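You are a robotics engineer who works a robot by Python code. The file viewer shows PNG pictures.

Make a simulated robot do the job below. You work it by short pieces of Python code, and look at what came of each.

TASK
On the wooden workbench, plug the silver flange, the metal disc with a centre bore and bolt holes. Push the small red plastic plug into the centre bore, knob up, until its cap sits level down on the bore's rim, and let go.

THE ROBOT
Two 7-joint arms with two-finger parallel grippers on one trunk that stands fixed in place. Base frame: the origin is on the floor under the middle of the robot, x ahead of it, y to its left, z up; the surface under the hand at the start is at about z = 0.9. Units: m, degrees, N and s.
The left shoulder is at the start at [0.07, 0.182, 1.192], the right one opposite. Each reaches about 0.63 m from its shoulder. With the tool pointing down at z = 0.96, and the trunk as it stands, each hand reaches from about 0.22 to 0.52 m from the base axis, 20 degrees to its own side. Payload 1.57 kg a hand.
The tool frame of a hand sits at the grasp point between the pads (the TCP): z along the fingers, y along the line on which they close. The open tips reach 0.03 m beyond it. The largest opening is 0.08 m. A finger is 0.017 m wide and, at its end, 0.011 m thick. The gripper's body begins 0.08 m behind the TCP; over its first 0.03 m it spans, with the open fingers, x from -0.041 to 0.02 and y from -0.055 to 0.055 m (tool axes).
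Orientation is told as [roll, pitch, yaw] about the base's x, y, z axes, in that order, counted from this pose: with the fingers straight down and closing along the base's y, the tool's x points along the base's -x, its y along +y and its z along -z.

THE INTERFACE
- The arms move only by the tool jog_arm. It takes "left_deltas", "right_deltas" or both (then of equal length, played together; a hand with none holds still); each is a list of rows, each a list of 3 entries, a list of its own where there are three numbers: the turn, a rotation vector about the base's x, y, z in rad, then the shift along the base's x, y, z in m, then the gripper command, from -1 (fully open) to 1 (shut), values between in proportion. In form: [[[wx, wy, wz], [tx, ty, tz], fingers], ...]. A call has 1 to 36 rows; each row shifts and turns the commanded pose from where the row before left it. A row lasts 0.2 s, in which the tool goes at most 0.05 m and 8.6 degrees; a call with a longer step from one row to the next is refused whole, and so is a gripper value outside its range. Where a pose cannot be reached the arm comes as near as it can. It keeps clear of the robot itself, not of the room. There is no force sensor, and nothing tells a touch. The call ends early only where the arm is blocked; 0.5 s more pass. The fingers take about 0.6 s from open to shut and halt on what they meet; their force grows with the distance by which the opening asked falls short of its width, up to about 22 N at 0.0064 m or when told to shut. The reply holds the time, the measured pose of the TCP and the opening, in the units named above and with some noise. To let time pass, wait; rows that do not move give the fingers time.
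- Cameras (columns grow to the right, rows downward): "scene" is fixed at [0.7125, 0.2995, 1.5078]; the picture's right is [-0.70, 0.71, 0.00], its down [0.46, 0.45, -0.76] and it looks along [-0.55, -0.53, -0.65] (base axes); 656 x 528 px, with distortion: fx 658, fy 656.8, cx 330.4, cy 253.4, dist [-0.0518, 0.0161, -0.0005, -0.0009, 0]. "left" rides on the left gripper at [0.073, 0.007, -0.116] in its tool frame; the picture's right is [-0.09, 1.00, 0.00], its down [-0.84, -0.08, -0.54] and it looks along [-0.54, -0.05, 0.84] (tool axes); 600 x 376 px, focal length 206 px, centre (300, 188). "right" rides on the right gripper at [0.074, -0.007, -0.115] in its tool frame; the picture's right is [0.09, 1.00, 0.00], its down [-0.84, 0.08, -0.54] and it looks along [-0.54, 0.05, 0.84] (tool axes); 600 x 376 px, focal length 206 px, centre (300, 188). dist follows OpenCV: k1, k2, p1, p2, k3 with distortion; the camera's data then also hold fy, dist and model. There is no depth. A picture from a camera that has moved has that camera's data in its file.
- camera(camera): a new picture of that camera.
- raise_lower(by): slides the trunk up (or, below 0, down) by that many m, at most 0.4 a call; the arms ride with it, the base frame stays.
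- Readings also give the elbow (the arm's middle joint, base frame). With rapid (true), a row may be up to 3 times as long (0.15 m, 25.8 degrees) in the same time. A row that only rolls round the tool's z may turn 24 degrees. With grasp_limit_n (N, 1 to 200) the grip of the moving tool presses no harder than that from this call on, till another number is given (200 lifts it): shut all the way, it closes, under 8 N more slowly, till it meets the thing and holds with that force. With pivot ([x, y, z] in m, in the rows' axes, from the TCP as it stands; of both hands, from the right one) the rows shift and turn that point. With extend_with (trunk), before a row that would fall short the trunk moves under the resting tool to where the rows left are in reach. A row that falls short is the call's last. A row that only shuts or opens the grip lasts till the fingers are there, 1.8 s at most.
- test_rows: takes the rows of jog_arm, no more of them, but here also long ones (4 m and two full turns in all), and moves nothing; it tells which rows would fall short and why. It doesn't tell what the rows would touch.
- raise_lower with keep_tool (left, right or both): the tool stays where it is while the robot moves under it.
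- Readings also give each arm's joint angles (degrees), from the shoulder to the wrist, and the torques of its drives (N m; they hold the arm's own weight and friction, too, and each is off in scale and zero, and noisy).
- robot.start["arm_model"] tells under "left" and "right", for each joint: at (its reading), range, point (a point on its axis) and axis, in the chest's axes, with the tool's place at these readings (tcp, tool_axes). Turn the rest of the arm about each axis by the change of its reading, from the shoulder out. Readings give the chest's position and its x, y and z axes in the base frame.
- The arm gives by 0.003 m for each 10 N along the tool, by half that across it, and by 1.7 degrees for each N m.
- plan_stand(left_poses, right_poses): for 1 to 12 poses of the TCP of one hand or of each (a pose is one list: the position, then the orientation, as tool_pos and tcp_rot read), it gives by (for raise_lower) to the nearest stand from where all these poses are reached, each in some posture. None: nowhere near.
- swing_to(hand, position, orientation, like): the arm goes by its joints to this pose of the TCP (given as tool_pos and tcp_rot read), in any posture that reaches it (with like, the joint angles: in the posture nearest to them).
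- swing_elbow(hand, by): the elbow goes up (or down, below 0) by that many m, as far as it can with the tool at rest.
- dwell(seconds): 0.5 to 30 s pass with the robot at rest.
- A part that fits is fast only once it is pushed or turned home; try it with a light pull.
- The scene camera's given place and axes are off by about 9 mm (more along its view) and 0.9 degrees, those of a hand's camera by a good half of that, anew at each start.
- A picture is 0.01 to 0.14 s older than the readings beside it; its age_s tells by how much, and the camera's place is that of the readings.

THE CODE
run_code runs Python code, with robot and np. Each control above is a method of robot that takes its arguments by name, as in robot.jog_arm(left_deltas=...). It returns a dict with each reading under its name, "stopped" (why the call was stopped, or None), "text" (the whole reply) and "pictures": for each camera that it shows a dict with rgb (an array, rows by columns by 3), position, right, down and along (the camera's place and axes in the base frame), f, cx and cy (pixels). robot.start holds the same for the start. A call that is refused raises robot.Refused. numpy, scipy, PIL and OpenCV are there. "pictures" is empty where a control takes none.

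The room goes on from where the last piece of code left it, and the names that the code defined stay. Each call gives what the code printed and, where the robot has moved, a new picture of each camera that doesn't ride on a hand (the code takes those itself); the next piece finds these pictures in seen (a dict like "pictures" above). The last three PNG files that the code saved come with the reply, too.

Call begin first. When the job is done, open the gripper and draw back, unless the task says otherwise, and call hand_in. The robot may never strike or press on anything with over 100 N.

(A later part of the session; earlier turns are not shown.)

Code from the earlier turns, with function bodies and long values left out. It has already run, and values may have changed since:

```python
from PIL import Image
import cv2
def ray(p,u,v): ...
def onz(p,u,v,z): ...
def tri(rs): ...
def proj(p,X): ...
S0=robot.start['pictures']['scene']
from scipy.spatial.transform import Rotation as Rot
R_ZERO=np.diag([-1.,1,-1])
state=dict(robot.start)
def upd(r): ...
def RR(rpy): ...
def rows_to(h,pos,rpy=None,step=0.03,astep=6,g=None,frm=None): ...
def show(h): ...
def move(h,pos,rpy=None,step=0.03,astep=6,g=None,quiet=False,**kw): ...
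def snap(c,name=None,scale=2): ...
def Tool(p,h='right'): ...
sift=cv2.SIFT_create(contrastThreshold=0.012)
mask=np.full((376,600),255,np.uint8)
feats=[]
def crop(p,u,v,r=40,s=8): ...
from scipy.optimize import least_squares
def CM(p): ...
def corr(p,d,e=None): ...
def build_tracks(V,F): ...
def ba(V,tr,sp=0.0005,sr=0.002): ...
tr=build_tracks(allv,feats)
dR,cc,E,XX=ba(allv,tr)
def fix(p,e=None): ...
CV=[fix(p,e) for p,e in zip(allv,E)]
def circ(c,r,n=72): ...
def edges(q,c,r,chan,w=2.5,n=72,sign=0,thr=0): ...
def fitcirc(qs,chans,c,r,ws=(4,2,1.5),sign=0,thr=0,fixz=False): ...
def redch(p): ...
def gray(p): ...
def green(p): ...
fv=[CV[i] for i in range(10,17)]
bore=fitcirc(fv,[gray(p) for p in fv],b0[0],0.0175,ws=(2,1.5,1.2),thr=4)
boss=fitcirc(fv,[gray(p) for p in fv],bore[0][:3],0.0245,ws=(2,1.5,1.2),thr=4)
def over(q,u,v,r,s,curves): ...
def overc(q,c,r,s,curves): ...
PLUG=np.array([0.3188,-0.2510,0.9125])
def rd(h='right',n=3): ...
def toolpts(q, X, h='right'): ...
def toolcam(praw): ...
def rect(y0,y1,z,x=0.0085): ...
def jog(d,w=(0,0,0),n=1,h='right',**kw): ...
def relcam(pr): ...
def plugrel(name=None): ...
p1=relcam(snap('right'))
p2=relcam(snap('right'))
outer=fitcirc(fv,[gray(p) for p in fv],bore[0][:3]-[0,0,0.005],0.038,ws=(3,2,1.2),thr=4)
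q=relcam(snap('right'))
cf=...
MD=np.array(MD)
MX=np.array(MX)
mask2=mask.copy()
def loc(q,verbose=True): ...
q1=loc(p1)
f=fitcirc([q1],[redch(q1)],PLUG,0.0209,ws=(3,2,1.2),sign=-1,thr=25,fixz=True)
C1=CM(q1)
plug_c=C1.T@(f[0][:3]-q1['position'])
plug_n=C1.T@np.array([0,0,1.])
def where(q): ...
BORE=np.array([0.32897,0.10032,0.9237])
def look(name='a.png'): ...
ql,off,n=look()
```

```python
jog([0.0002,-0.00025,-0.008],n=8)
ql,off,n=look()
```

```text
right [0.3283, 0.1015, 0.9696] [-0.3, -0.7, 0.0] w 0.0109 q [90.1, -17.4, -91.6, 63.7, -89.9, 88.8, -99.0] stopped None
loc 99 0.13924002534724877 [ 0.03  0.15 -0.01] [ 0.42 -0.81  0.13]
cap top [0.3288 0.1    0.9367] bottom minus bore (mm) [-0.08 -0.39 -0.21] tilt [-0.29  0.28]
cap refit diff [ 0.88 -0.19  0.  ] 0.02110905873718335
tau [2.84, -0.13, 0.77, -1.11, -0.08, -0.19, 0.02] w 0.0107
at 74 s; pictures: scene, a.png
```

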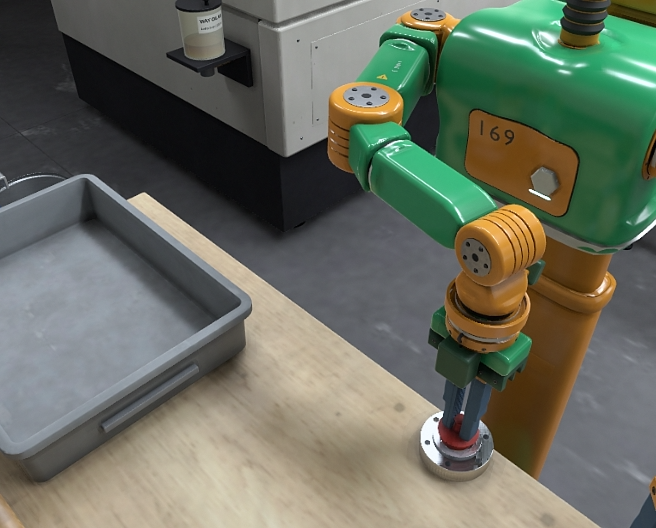

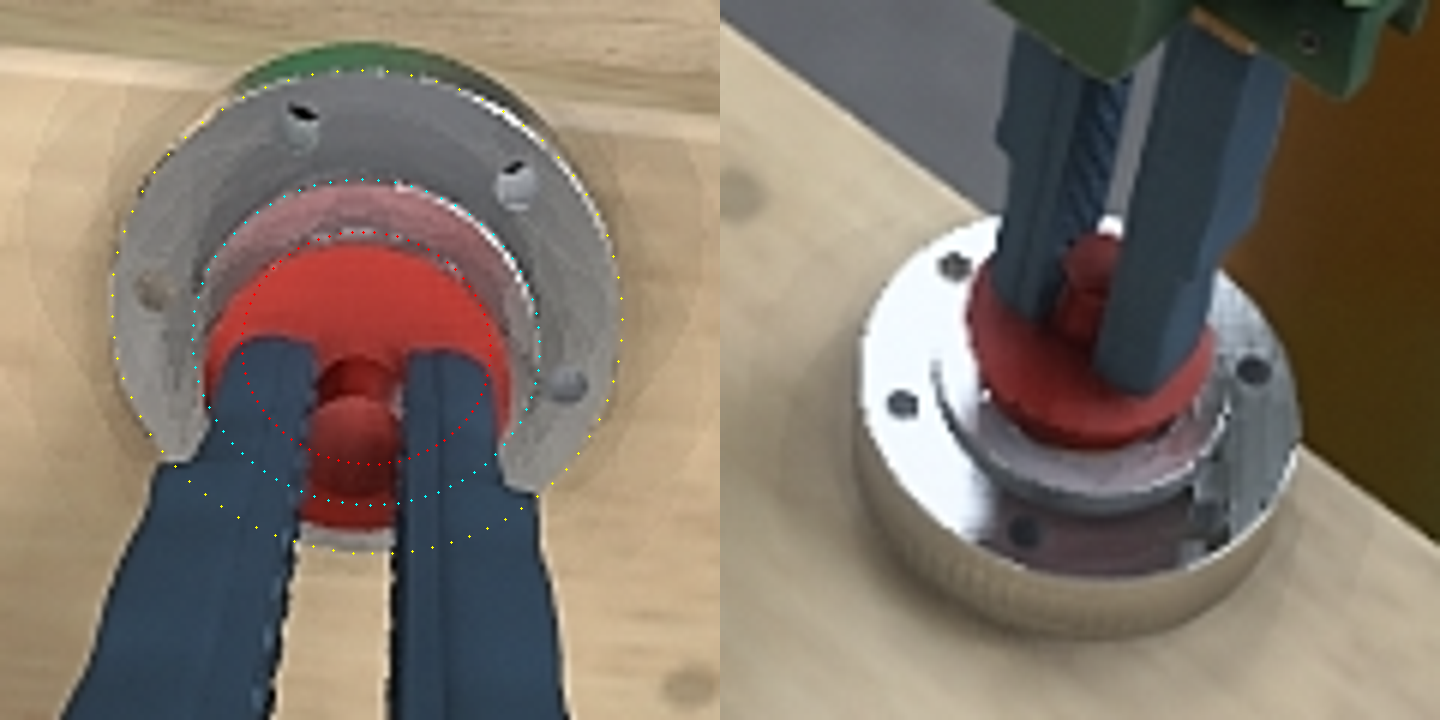

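```python
AM=robot.start['arm_model']['right']
def fk(qd):
    R=np.eye(3);t=np.zeros(3);ax=[];pt=[]
    for a,p,q0,qq in zip(AM['axis'],AM['point'],AM['at'],qd):
        a=np.array(a)/np.linalg.norm(a);p=np.array(p);ax.append(R@a);pt.append(R@p+t)
        Ri=Rot.from_rotvec(a*np.radians(qq-q0)).as_matrix();t=t+R@(p-Ri@p);R=R@Ri
    return np.array(ax),np.array(pt),R@np.array(AM['tcp'])+t
def wrench(dt,qd,off=(0,0,-0.045)):
    ax,pt,tcp=fk(qd);P=tcp+off
    J=np.c_[np.cross(ax,P-pt),ax]
    W=np.diag(1/np.array([.3,.3,.2,.2,.03,.03,.03]))
    return np.linalg.lstsq(W@J,-W@np.array(dt),rcond=None)[0],J
def tau(n=4):
    T=[]
    for i in range(n):upd(robot.dwell(seconds=0.5));T.append(state['right_joint torques'])
    return np.mean(T,0)
tc=tau();qc=relcam(snap('right'));sc=snap('scene')
jog([0,0,0.009],n=5)
tf=tau();qf=relcam(snap('right'));sf=snap('scene')
w,J=wrench(tc-np.array([6.05,-0.5,3.06,-0.83,0.06,-0.02,-0.01]),state['right_joint angles']);print(tc,tf,w,J.round(3))
print(wrench(tc-tf,state['right_joint angles'])[0])
Image.fromarray(np.vstack([np.hstack([crop(x,288,160,30,8) for x in (p2,qc,qf)]),np.hstack([crop(S0,250,279,20,12),crop(sc,459,432,30,8),crop(sf,459,432,30,8)])])).save('a.png')
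where(qf)
```

```text
right [0.3292, 0.1012, 0.9734] [-0.1, -0.2, 0.1] w 0.0107 q [90.8, -16.9, -90.8, 64.4, -89.3, 89.3, -98.7] stopped None
[ 3.145   0.17    0.705  -1.1125 -0.2025 -0.2     0.01  ] [ 6.0475e+00 -4.8250e-01  3.1200e+00 -8.2250e-01  5.7500e-02 -1.5000e-02
  5.0000e-03] [-1.25627642e+00  1.40697009e+00  1.23941633e+01 -4.91045602e-01
 -3.84125601e-03  1.50629422e-02] [[ 0.254  0.     0.258  0.    -1.     0.001]
 [ 0.281 -0.253  0.005  0.017 -0.001 -1.   ]
 [-0.078  0.247  0.193  0.957  0.291  0.016]
 [-0.199  0.05  -0.005 -0.022  0.016  1.   ]
 [-0.252  0.039 -0.002  0.152  0.988 -0.013]
 [-0.039 -0.252  0.    -0.988  0.151 -0.012]
 [ 0.     0.001 -0.     0.012 -0.002 -1.   ]]
[-1.42698742e+00  1.21581439e+00  1.25765072e+01 -4.46753713e-01
 -4.81708058e-02  5.55246070e-04]
loc 93 0.13767094692518356 [-0.02  0.04 -0.07] [ 0.7  -0.21  0.51]
cap top [0.3301 0.1001 0.9409] bottom minus bore (mm) [ 1.09 -0.26  4.  ] tilt [0.   0.03]
cap refit diff [ 0.62 -0.09  0.  ] 0.020853993844060364
at 79 s; pictures: scene, a.png
```

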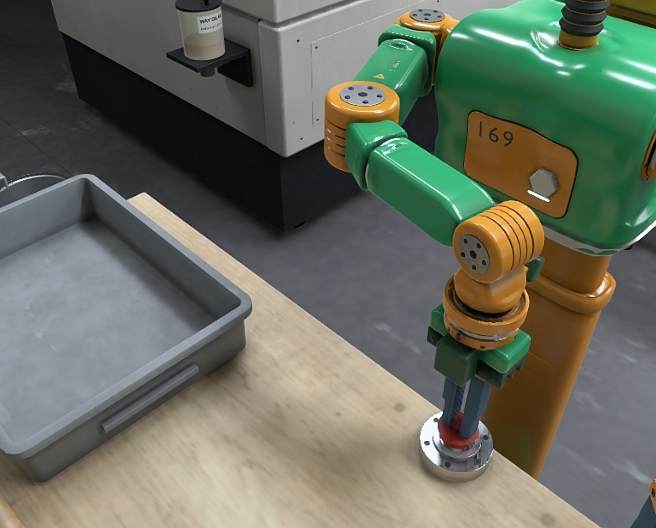

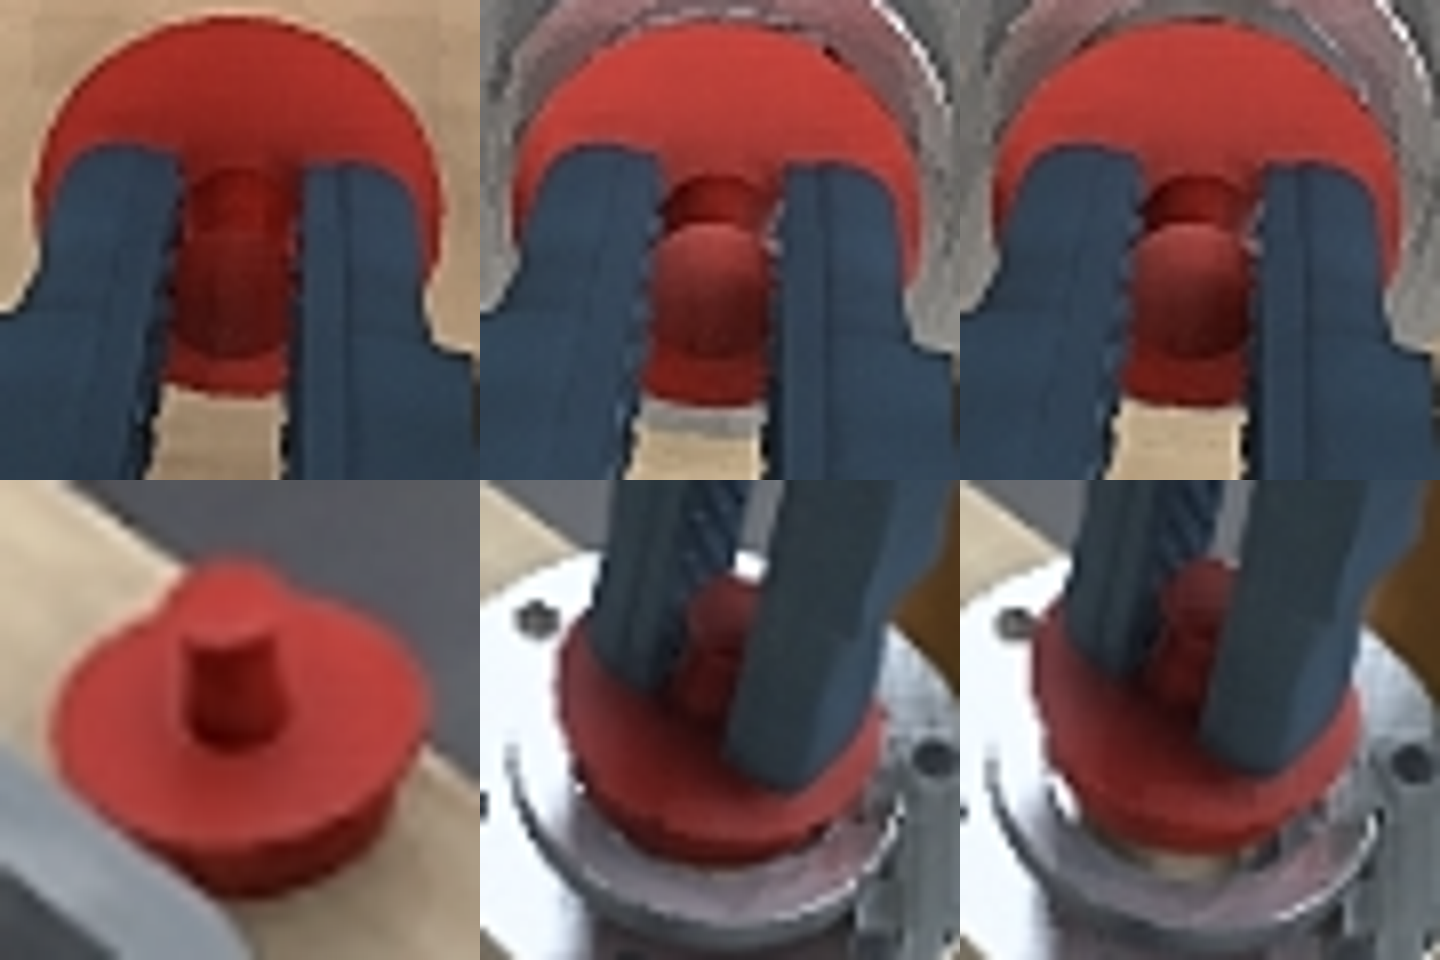

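```python
PL=np.array([0.31883,-0.25101,0.8993])
cs=[(circ(PL,0.018),(0,255,0)),(circ(PL+[0,0,0.0132],0.0209),(0,255,255))]
def overs(q,c,r,s,curves):
    u,v=np.round(proj(q,c)[0]).astype(int);return over(q,u,v,r,s,curves)
Image.fromarray(np.vstack([np.hstack([overs(CV[i],PL+[0,0,.012],28,12,cs) for i in (8,10)]),np.hstack([crop(CV[i],*np.round(proj(CV[i],PL+[0,0,.012])[0]).astype(int),28,12) for i in (8,10)])])).save('a.png')
print(robot.plan_stand(left_poses=[[0.30,0.25,0.98,-80,0,0]])['text'])
```

```text
by: -0.2
at 79 s; pictures: scene, a.png
```

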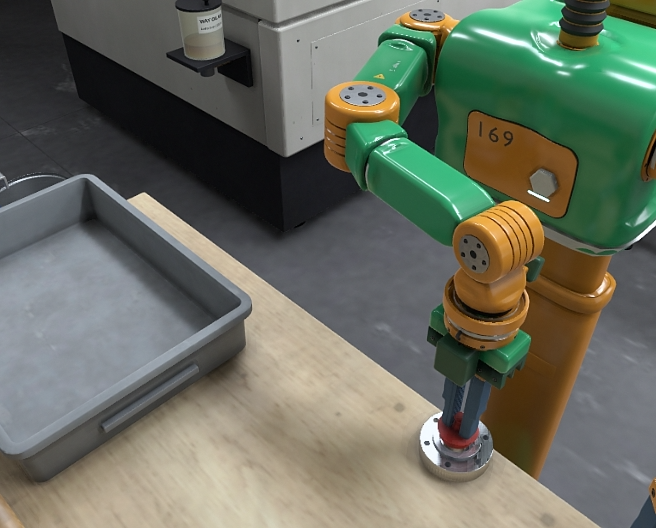

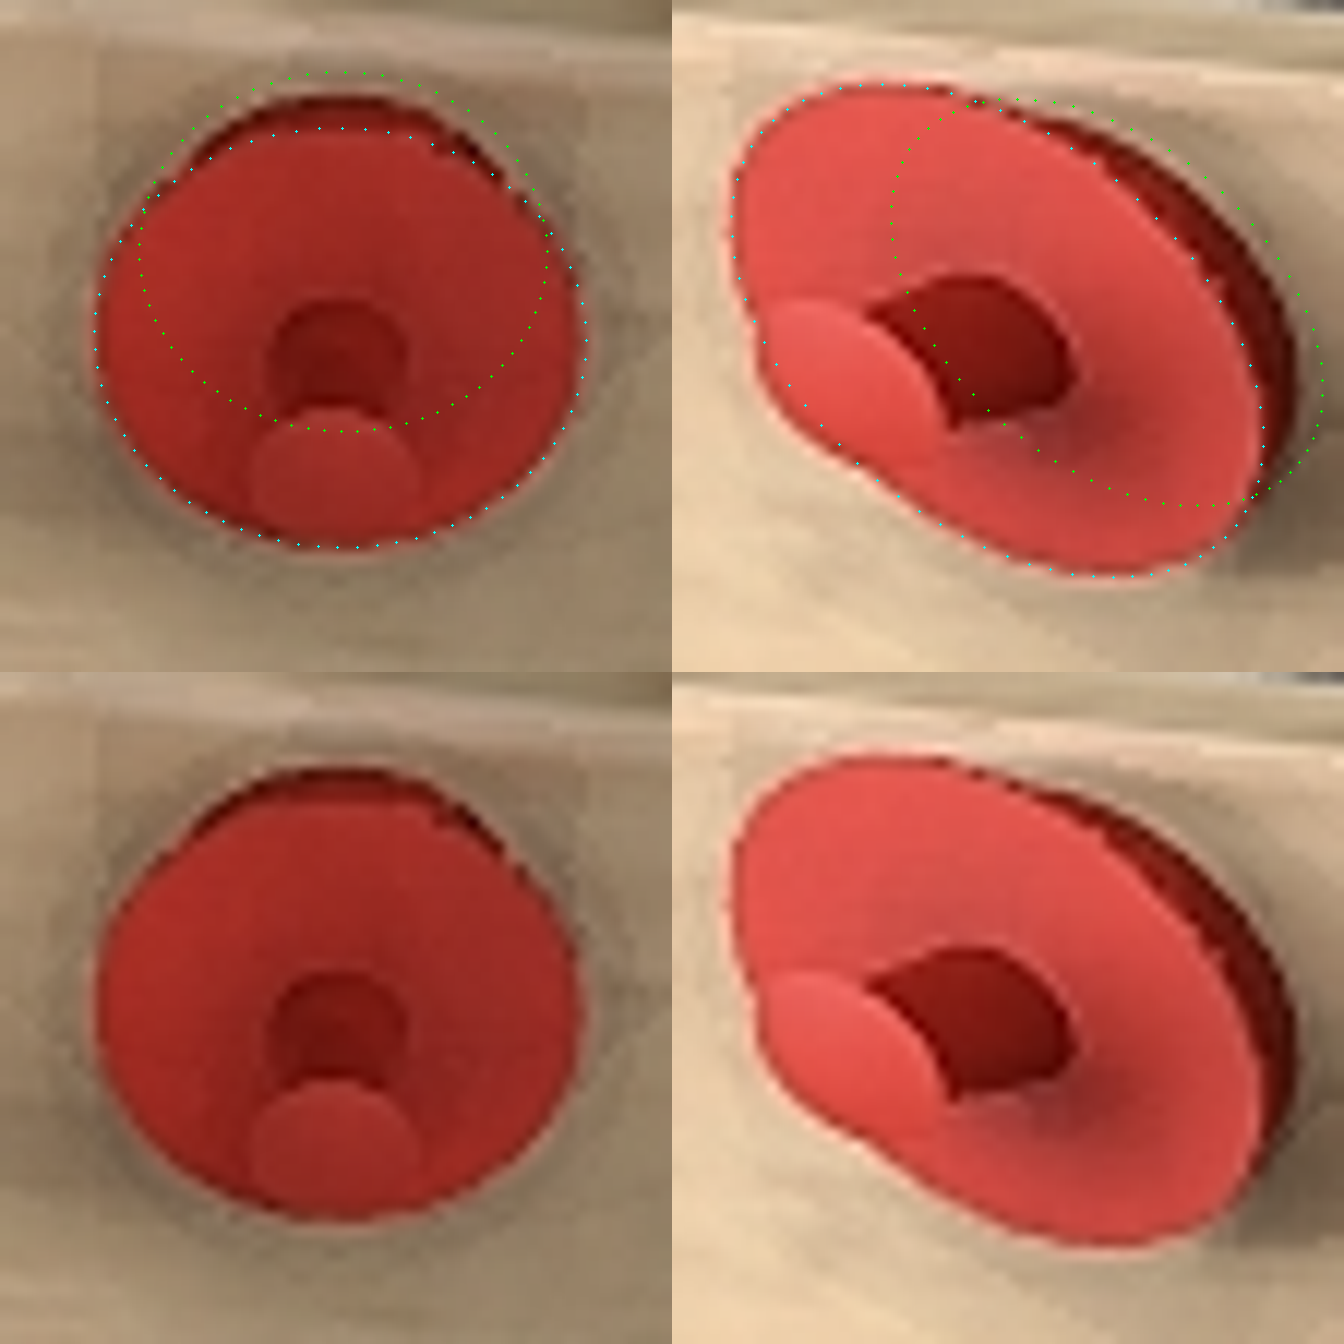

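```python
def side(a,yaw=0):
    a=np.radians(a);z=np.array([0,-np.sin(a),-np.cos(a)]);x=np.array([0,np.cos(a),-np.sin(a)]);M=np.c_[x,np.cross(z,x),z]
    return Rot.from_euler('z',yaw,degrees=True)*Rot.from_matrix(M@R_ZERO.T)
for a in (35,45,55):
  for yaw in (0,20,-20):
    rp=side(a,yaw).as_euler('xyz',degrees=True)
    pos=np.array([0.329,0.1,0.96])+Rot.from_euler('z',yaw,degrees=True).apply([0,0.11,0])
    print(a,yaw,rp.round(1),robot.plan_stand(left_poses=[list(map(float,np.r_[pos,rp]))])['text'])
show('left')
```

```text
35 0 [  0. -35. -90.] by: 0.0
35 20 [  0. -35. -70.] by: 0.0
35 -20 [   0.  -35. -110.] by: 0.0
45 0 [  0. -45. -90.] by: 0.0
45 20 [  0. -45. -70.] by: 0.0
45 -20 [   0.  -45. -110.] by: -0.1
55 0 [  0. -55. -90.] by: -0.1
55 20 [  0. -55. -70.] by: 0.0
55 -20 [   0.  -55. -110.] by: -0.1
left [0.4008, 0.3279, 1.0897] [0.1, 0.1, 39.9] w 0.0799 q [117.7, 53.6, -104.1, 66.1, -78.7, 104.3, -128.2] stopped None
at 79 s; pictures: scene
```

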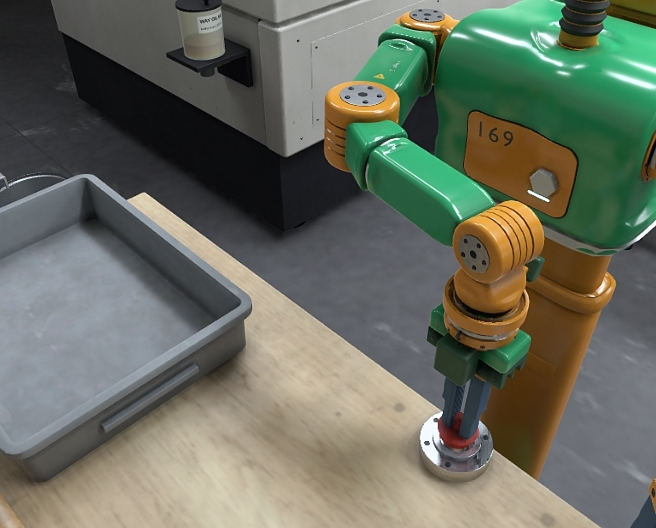

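```python
def tl(a,yaw=0):
    R1=side(a,yaw);R0_=RR([0,0,270]);return (R1*R0_.inv()).as_rotvec().tolist()
for a,yaw in ((45,0),(50,0),(50,10)):
    rows=[[[0,0,0],[-0.03,-0.0,-0.03],-1],[[0,0,np.radians(115)],[0,0,0],-1],[[0,0,np.radians(115)],[0,0,0],-1],[tl(a,yaw),[-0.04,-0.08,-0.04],-1],[[0,0,0],[0,-0.04,-0.06],-1]]
    rows=[[[float(x) for x in r[0]],r[1],r[2]] for r in rows]
    print(a,yaw,robot.test_rows(left_deltas=rows)['text'])
pl=snap('left','a.png')
```

```text
45 0 every row is in reach
50 0 every row is in reach
50 10 every row is in reach
at 79 s; pictures: scene, a.png
```

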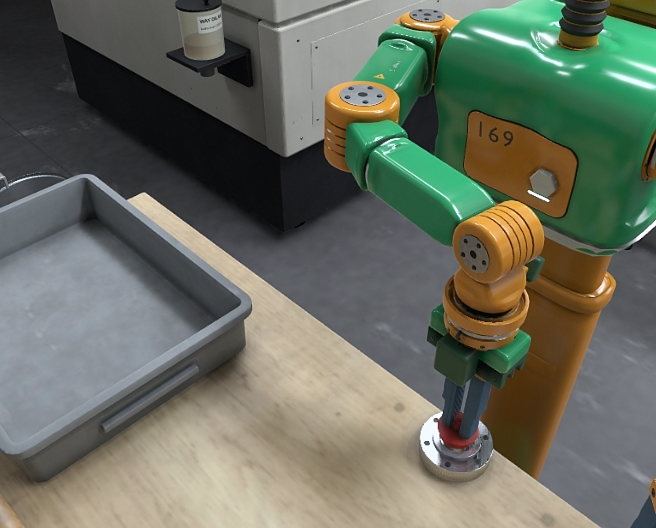

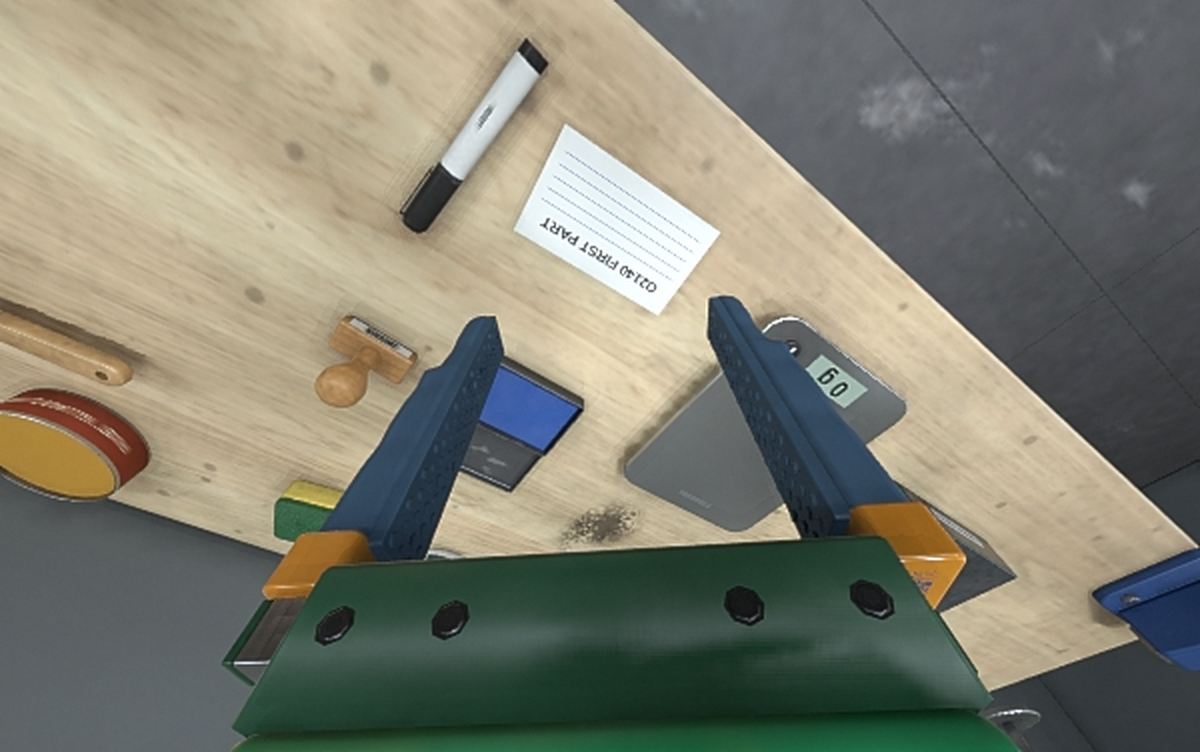

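```python
jog([0,0,0.015],n=3)
jog([-0.03,0,-0.03],n=3,h='left')
jog([0,0,0],w=[0,0,np.radians(230)],n=20,h='left')
move('left',[0.33,0.25,1.02],side(50),meas=True)
upd(robot.dwell(seconds=0.5));pl=snap('left','a.png');print(pl['position']);show('right')
```

```text
right [0.3285, 0.1002, 0.9879] [-0.1, -0.3, 0.1] w 0.0107 q [92.9, -16.9, -89.2, 64.5, -88.0, 91.1, -98.6] stopped None
left [0.3706, 0.3289, 1.059] [0.1, 0.1, 39.9] w 0.0799 q [115.5, 64.8, -104.8, 84.8, -80.3, 99.4, -120.8] stopped None
left [0.3703, 0.3283, 1.0609] [0.0, 0.1, -89.9] w 0.0799 q [123.9, 63.6, -116.0, 85.2, -76.3, 96.1, 109.1] stopped None
left [0.33, 0.2506, 1.0196] [0.2, -50.4, -90.1] w 0.0799 q [101.5, 80.2, -112.7, 82.8, -35.5, 81.4, 82.5] stopped None
[0.3382 0.3855 1.0364]
right [0.3284, 0.1001, 0.988] [-0.1, -0.3, 0.1] w 0.0107 q [92.1, -16.8, -89.8, 64.6, -88.4, 90.5, -98.6] stopped None
at 89 s; pictures: scene, a.png
```

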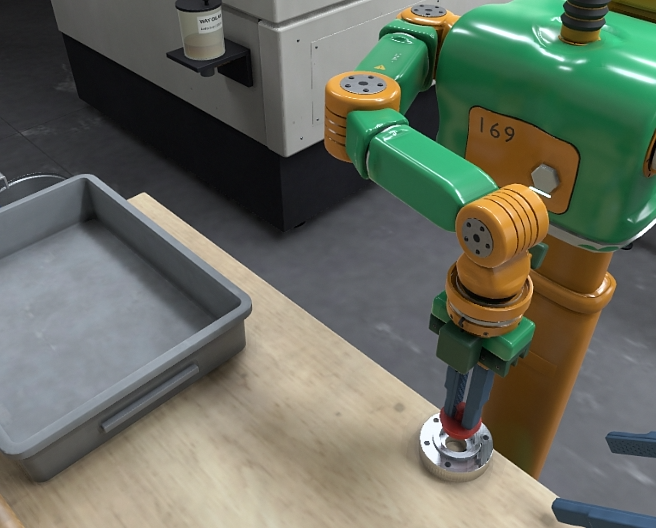

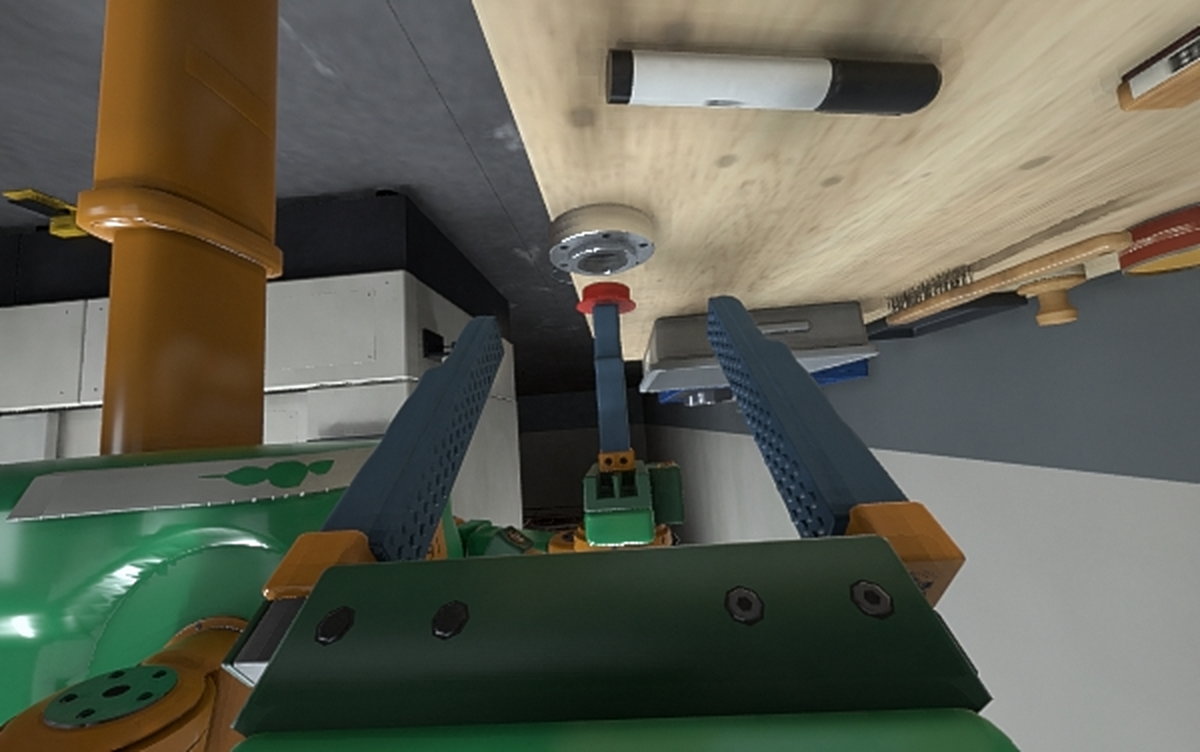

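```python
lviews=[pl]
for pos in ([0.329,0.21,0.98],[0.329,0.17,0.95]):
    r=move('left',pos,side(52),meas=True,step=0.015)
    upd(robot.dwell(seconds=0.5));pl=snap('left','a.png');lviews.append(pl);print(pl['position'])
    if r['stopped']:break
show('right')
Image.fromarray(crop(pl,300,175,60,8)[::-1,::-1]).save('b.png')
```

```text
left [0.3278, 0.2086, 0.9801] [0.1, -51.8, -90.2] w 0.0799 q [93.9, 77.4, -114.7, 90.5, -33.4, 67.5, 80.2] stopped None
[0.3372 0.3447 0.9952]
left [0.3294, 0.1701, 0.9492] [-0.5, -51.9, -89.5] w 0.0799 q [86.6, 71.6, -115.9, 93.8, -31.7, 55.1, 78.4] stopped None
[0.3379 0.3064 0.9639]
right [0.3284, 0.1, 0.988] [-0.1, -0.3, 0.1] w 0.0107 q [91.5, -16.9, -90.3, 64.6, -88.8, 89.9, -98.6] stopped None
at 92 s; pictures: scene, a.png, b.png
```

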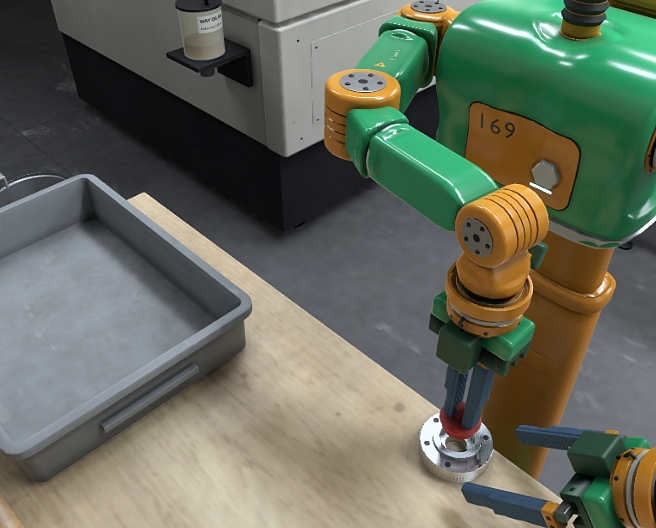

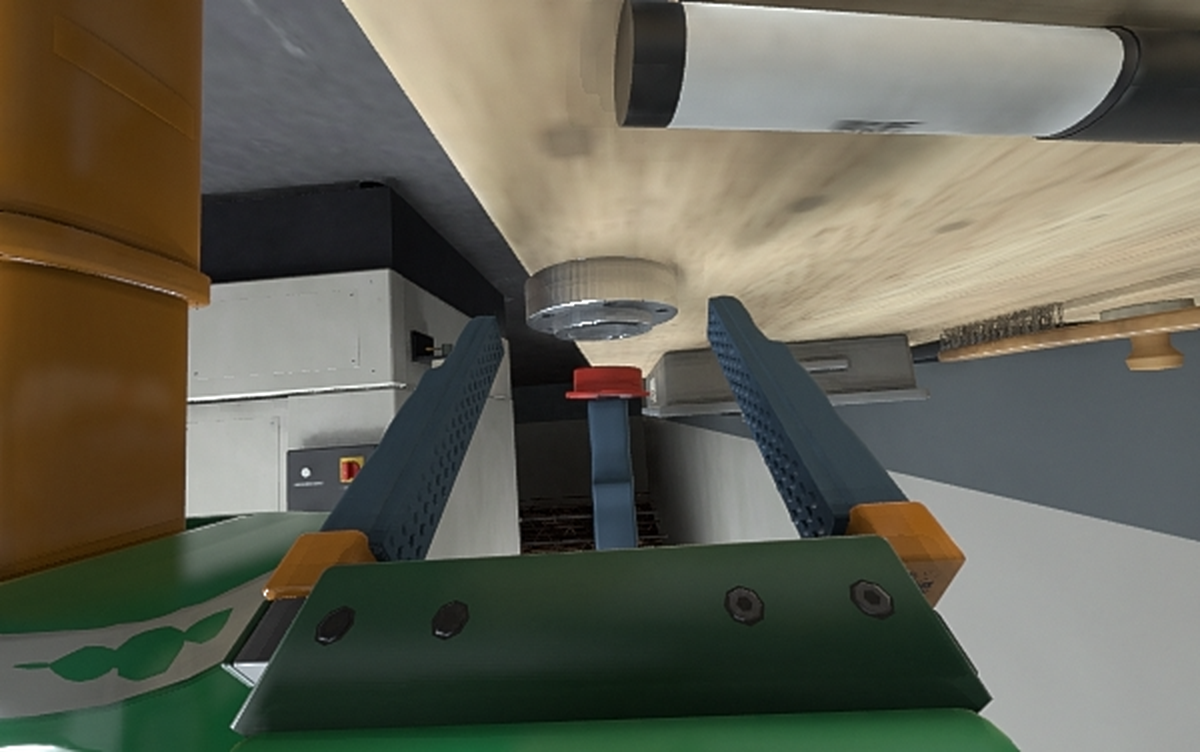

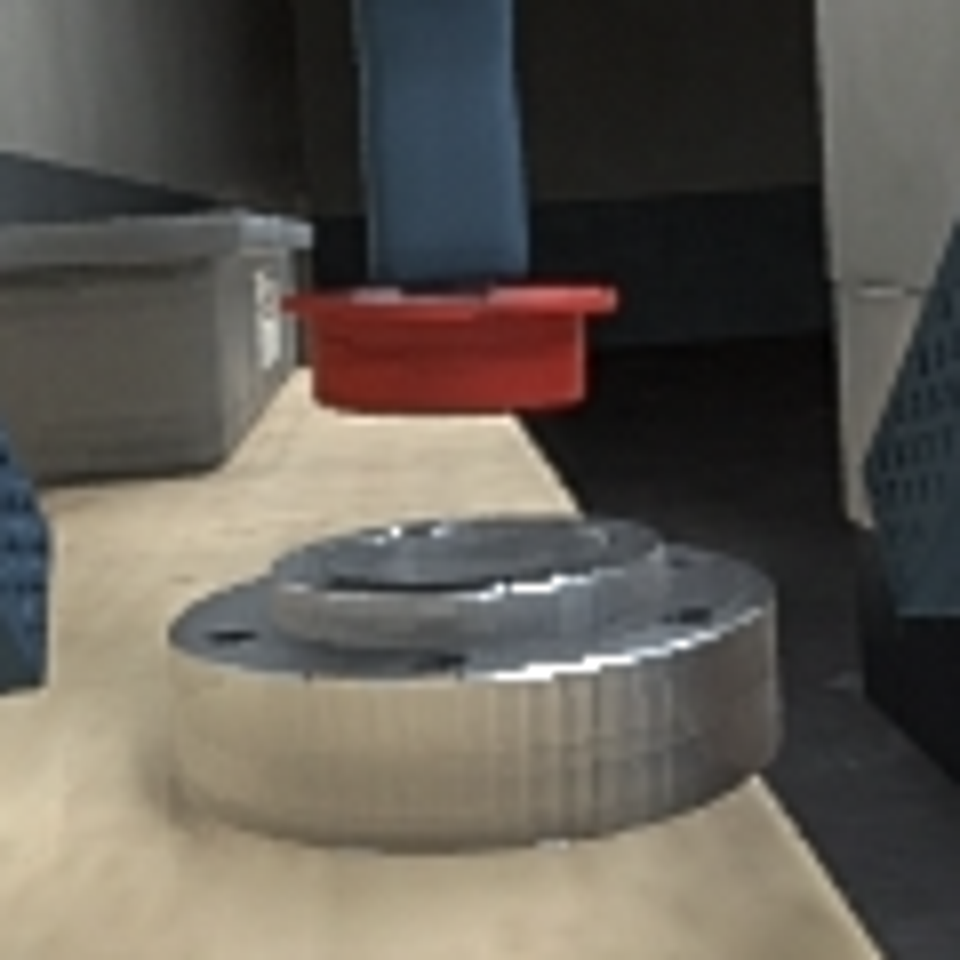

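```python
def avgshot(c,n=4):
    ps=[snap(c) for i in range(n)];p=dict(ps[-1]);p['rgb']=np.mean([x['rgb'] for x in ps],0).round().astype(np.uint8);return p
pl=avgshot('left');pl['cx']=299.5;pl['cy']=187.5
def flip2px(x,y): return np.array([360-x/8-0.5,235-y/8-0.5])
FC=BORE[:2]
def fcs(): return [(circ([*FC,0.9237],0.01795),(255,0,0)),(circ([*FC,0.9237],0.02507),(0,255,255)),(circ([*FC,0.9177],0.0378),(255,255,0)),(circ([*FC,0.8993],0.0378),(255,0,255))]
# hand-picked edge points: (circle index, x,y in flipped crop)
pts=[(2,168,638),(2,777,590),(2,310,677),(2,400,681),(2,600,662),(2,700,640),(2,200,597),(2,740,562),(1,270,582),(1,665,550),(1,500,518),(1,400,526),(1,450,598),(3,420,850),(3,300,838),(3,600,838),(3,720,795),(0,420,590),(0,322,572)]
cc_=[circ([*FC,z],r,1440) for z,r in((0.9237,0.01795),(0.9237,0.02507),(0.9177,0.0378),(0.8993,0.0378))]
def res(d):
    q=corr(pl,d);P=[proj(q,c) for c in cc_]
    return np.r_[[np.linalg.norm(P[i]-flip2px(x,y),axis=1).min()/0.4 for i,x,y in pts],d/np.array([.008]*3+[.006]*3)]
s=least_squares(res,np.array([0,0,0,0.001,0.001,0]),x_scale=0.001,diff_step=None);dL=s.x;print(np.degrees(dL[:3]),dL[3:]*1000,s.fun.round(1))
QL=corr(pl,dL)
def rect_view(q,c=(0.32897,0.10032,0.932),half=(0.045,0.036),res=0.0001):
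    # resample on the vertical x-z plane through the bore axis; +x to the left
    xs=c[0]-np.arange(-half[0],half[0],res);zs=c[2]-np.arange(-half[1],half[1],res)
    Xg,Zg=np.meshgrid(xs,zs);uv=proj(q,np.c_[Xg.ravel(),np.full(Xg.size,c[1]),Zg.ravel()]).reshape(*Xg.shape,2).astype(np.float32)
    return cv2.remap(q['rgb'],uv[...,0],uv[...,1],cv2.INTER_CUBIC)
def grid(im):
    im=im.copy()
    for x in (450-180,450,450+180): im[::6,x]=(0,255,0)
    for z in (0.9237,): im[int(round((0.968-z)/0.0001)),::6]=(0,255,0)
    return im
Image.fromarray(over(QL,300,175,60,8,fcs())[::-1,::-1]).save('a.png')
Image.fromarray(grid(rect_view(QL))).save('b.png')
qf=relcam(avgshot('right'));where(qf);
```

```text
[-0.49701814  0.00562164 -0.03272503] [-2.4889906  -0.13752072  0.12091284] [ 0.2  1.6  0.8  0.3  0.5  0.1  0.6  0.3  1.2  0.5  0.3  0.2  0.4  0.9
  1.8  0.9  0.7  1.9  1.6 -1.1  0.  -0.1 -0.4 -0.   0. ]
loc 65 0.12705904226728043 [-0.03  0.03 -0.09] [0.69 0.83 0.79]
cap top [0.3293 0.0999 0.956 ] bottom minus bore (mm) [ 0.31 -0.39 19.09] tilt [-0.01  0.04]
cap refit diff [0.35 0.   0.  ] 0.020714020582109215
at 92 s; pictures: a.png, b.png
```

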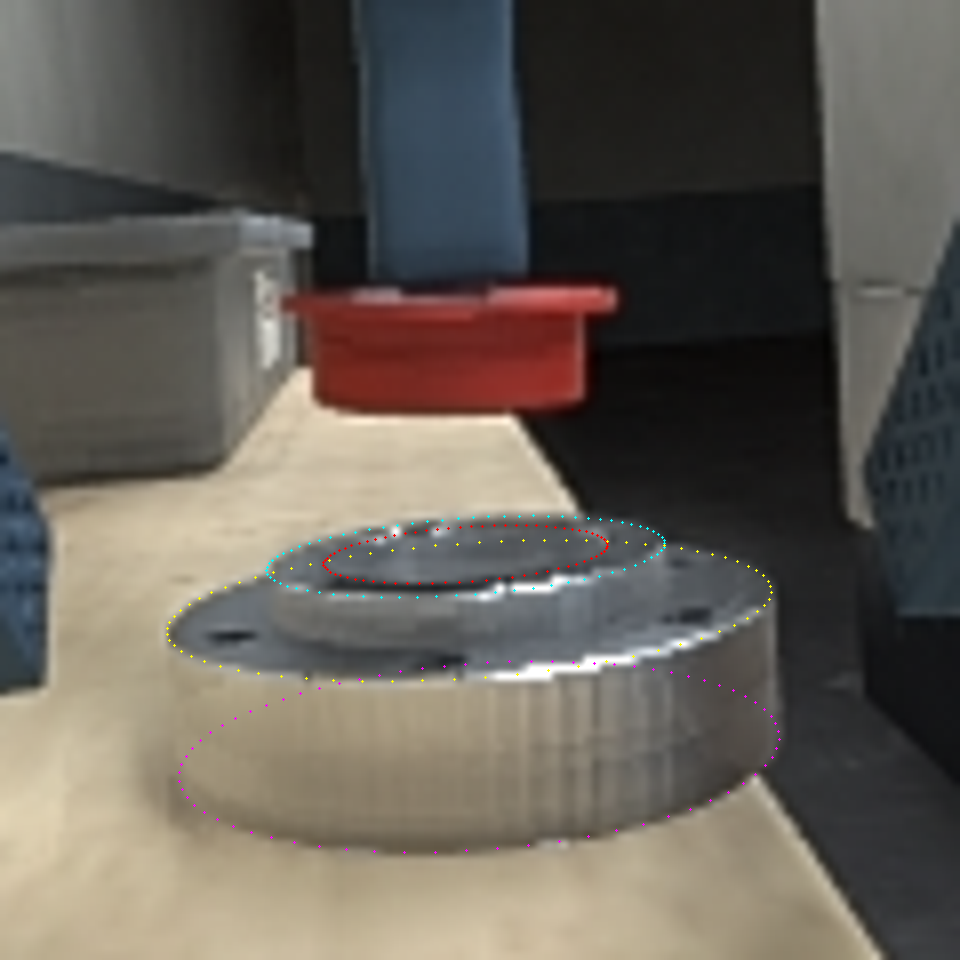

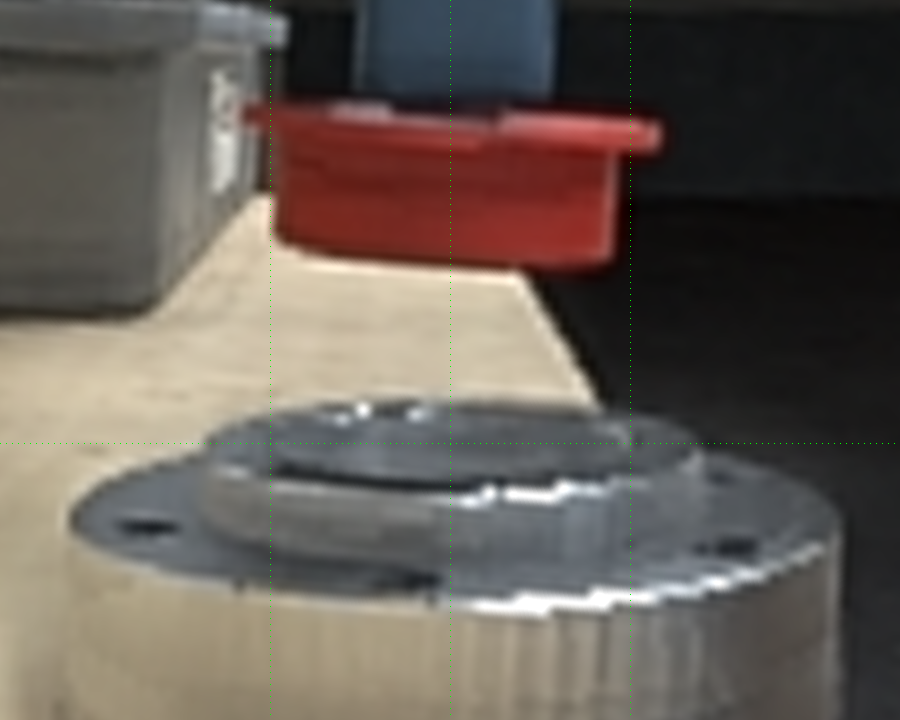

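```python
# plug pose in right camera, updated for the tilt it took in the grip (about the knob head)
qlf=loc(qf);Cq=CM(qlf)
Ptop=qlf['position']+Cq@plug_c
fb=fitcirc([qlf],[redch(qlf)],Ptop,0.0209,ws=(2,1.2),sign=-1,thr=25,fixz=True)
plug_c=Cq.T@(fb[0][:3]-qlf['position']);plug_n=Cq.T@Rot.from_euler('y',-2.8,degrees=True).apply([0,0,1.])
pl_ref=pl
def look2():
    global ql,off,n,QLn
    t=tau(2);q=relcam(avgshot('right',2));ql,off,n=where(q)
    print('tau',t.round(2),'w',state['right_width'],'F',wrench(t-tfree,state['right_joint angles'])[0].round(2))
    p=avgshot('left',2)
    # track small drift of the left picture on the flange
    a=gray(pl_ref)[126:152,255:345].astype(np.float32);b=gray(p)[126:152,255:345].astype(np.float32)
    _,Wm=cv2.findTransformECC(a,b,np.eye(2,3,dtype=np.float32),cv2.MOTION_TRANSLATION);print('left shift px',Wm[:,2])
    QLn=dict(QL);QLn['rgb']=p['rgb'];QLn['cx']=QL['cx']+Wm[0,2]-0.4;QLn['cy']=QL['cy']+Wm[1,2]
    Image.fromarray(np.hstack([over(ql,288,152,60,6,cf),grid(rect_view(QLn))])).save('a.png')
tfree=tf
jog([-0.0009,0.0004,-0.012],w=[0,np.radians(2.8),0],n=6,pivot=[0,0,-0.045])
look2()
```

```text
loc 65 0.12705904226728043 [-0.03  0.03 -0.09] [0.69 0.83 0.79]
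right [0.3316, 0.1023, 0.9758] [-0.2, 2.2, 0.1] w 0.0107 q [89.2, -18.4, -91.0, 58.9, -88.2, 89.5, -102.8] stopped None
loc 47 0.13660271549372993 [ 0.02  0.14 -0.04] [-0.03 -0.9   0.47]
cap top [0.3304 0.1006 0.9436] bottom minus bore (mm) [1.46 0.24 6.66] tilt [-0.2   0.05]
cap refit diff [ 0.43 -0.04  0.  ] 0.02084494256769702
tau [ 6.31 -0.77  3.01 -0.57  0.12 -0.01  0.02] w 0.0107 F [ 1.59  0.56 -0.24 -0.15  0.34  0.02]
left shift px [0.0645294  0.02962254]
at 95 s; pictures: scene, a.png
```

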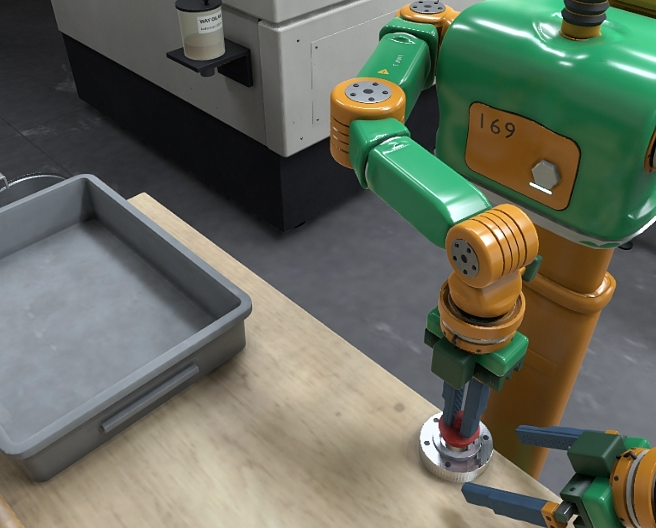

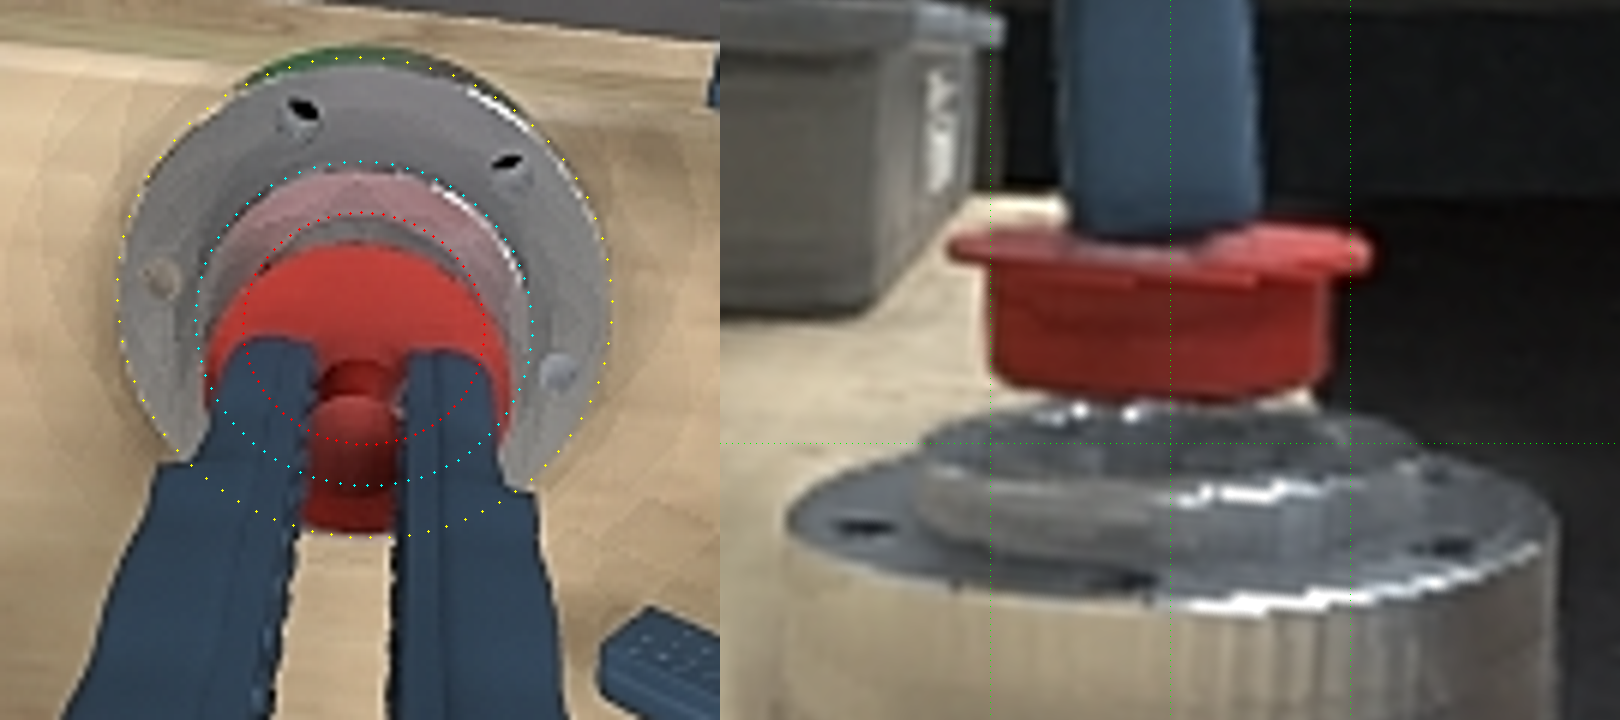

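```python
def relfit(q,name=None):
    # flange outer edge (left/right/near parts) + bore/boss near arcs, directly in this picture
    g=gray(q);a=q['rgb'].astype(float);rb=a[...,0]-a[...,2]
    redm=cv2.dilate(((a[...,0]-a[...,1]>55)|((a[...,2]-a[...,0]>25)&(g<110))).astype(np.uint8),np.ones((5,5),np.uint8))
    c=FC.copy();curves=[]
    for w in (3,2,1.5):
        D=[]
        for z,r,ch,sg in ((0.9177,0.0378,rb,1),(0.9237,0.01795,g,1)):
            e=edges(q,[*c,z],r,ch,w,n=120,sign=sg,thr=5)
            e=np.array([x for x in e if not redm[int(round(x[1])),int(round(x[0]))]]).reshape(-1,2)
            P=np.array([onz(q,*x,z)[:2] for x in e]).reshape(-1,2)
            if r>0.03: k=(P[:,0]-c[0])>-0.012;P=P[k];e=e[k]
            else: k=(P[:,0]-c[0])<-0.006;P=P[k];e=e[k]
            D.append((P,r,e))
        s=least_squares(lambda y:np.concatenate([np.linalg.norm(P-y[:2],axis=1)-r-y[2]*(r>0.03) for P,r,e in D]+[[y[2]*2]])*1000,np.r_[c,0],loss='cauchy',f_scale=0.3,x_scale=0.001);c=s.x[:2]
    print('flange in this picture minus map (mm)',((c-FC)*1000).round(2),'dr',s.x[2]*1000,[len(d[0]) for d in D],np.median(abs(s.fun)))
    if name:
        im=over(q,288,152,55,8,[(circ([*c,0.9237],0.01795),(255,0,0)),(circ([*c,0.9237],0.02507),(0,255,255)),(circ([*c,0.9177],0.0378),(255,255,0))])
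        for d in D:
            for x in d[2]:cv2.circle(im,(int((x[0]+.5-288+55)*8),int((x[1]+.5-152+55)*8)),2,(0,255,0),-1)
        Image.fromarray(np.hstack([im,crop(q,288,152,55,8)])).save(name)
    return c
relfit(ql,'a.png');relfit(qlf,'b.png');relfit(loc(qc));
```

```text
flange in this picture minus map (mm) [ 0.61 -0.08] dr -0.10795565326375538 [47, 26] 0.2070791443713089
flange in this picture minus map (mm) [0.76 0.15] dr 0.0052191556694303415 [44, 43] 0.10482981757931878
loc 100 0.14185880933789008 [-0.04 -0.01 -0.  ] [ 0.08 -0.7  -0.2 ]
flange in this picture minus map (mm) [ 0.22 -0.17] dr -0.060653559232307364 [45, 0] 0.09478616534179182
at 95 s; pictures: a.png, b.png
```

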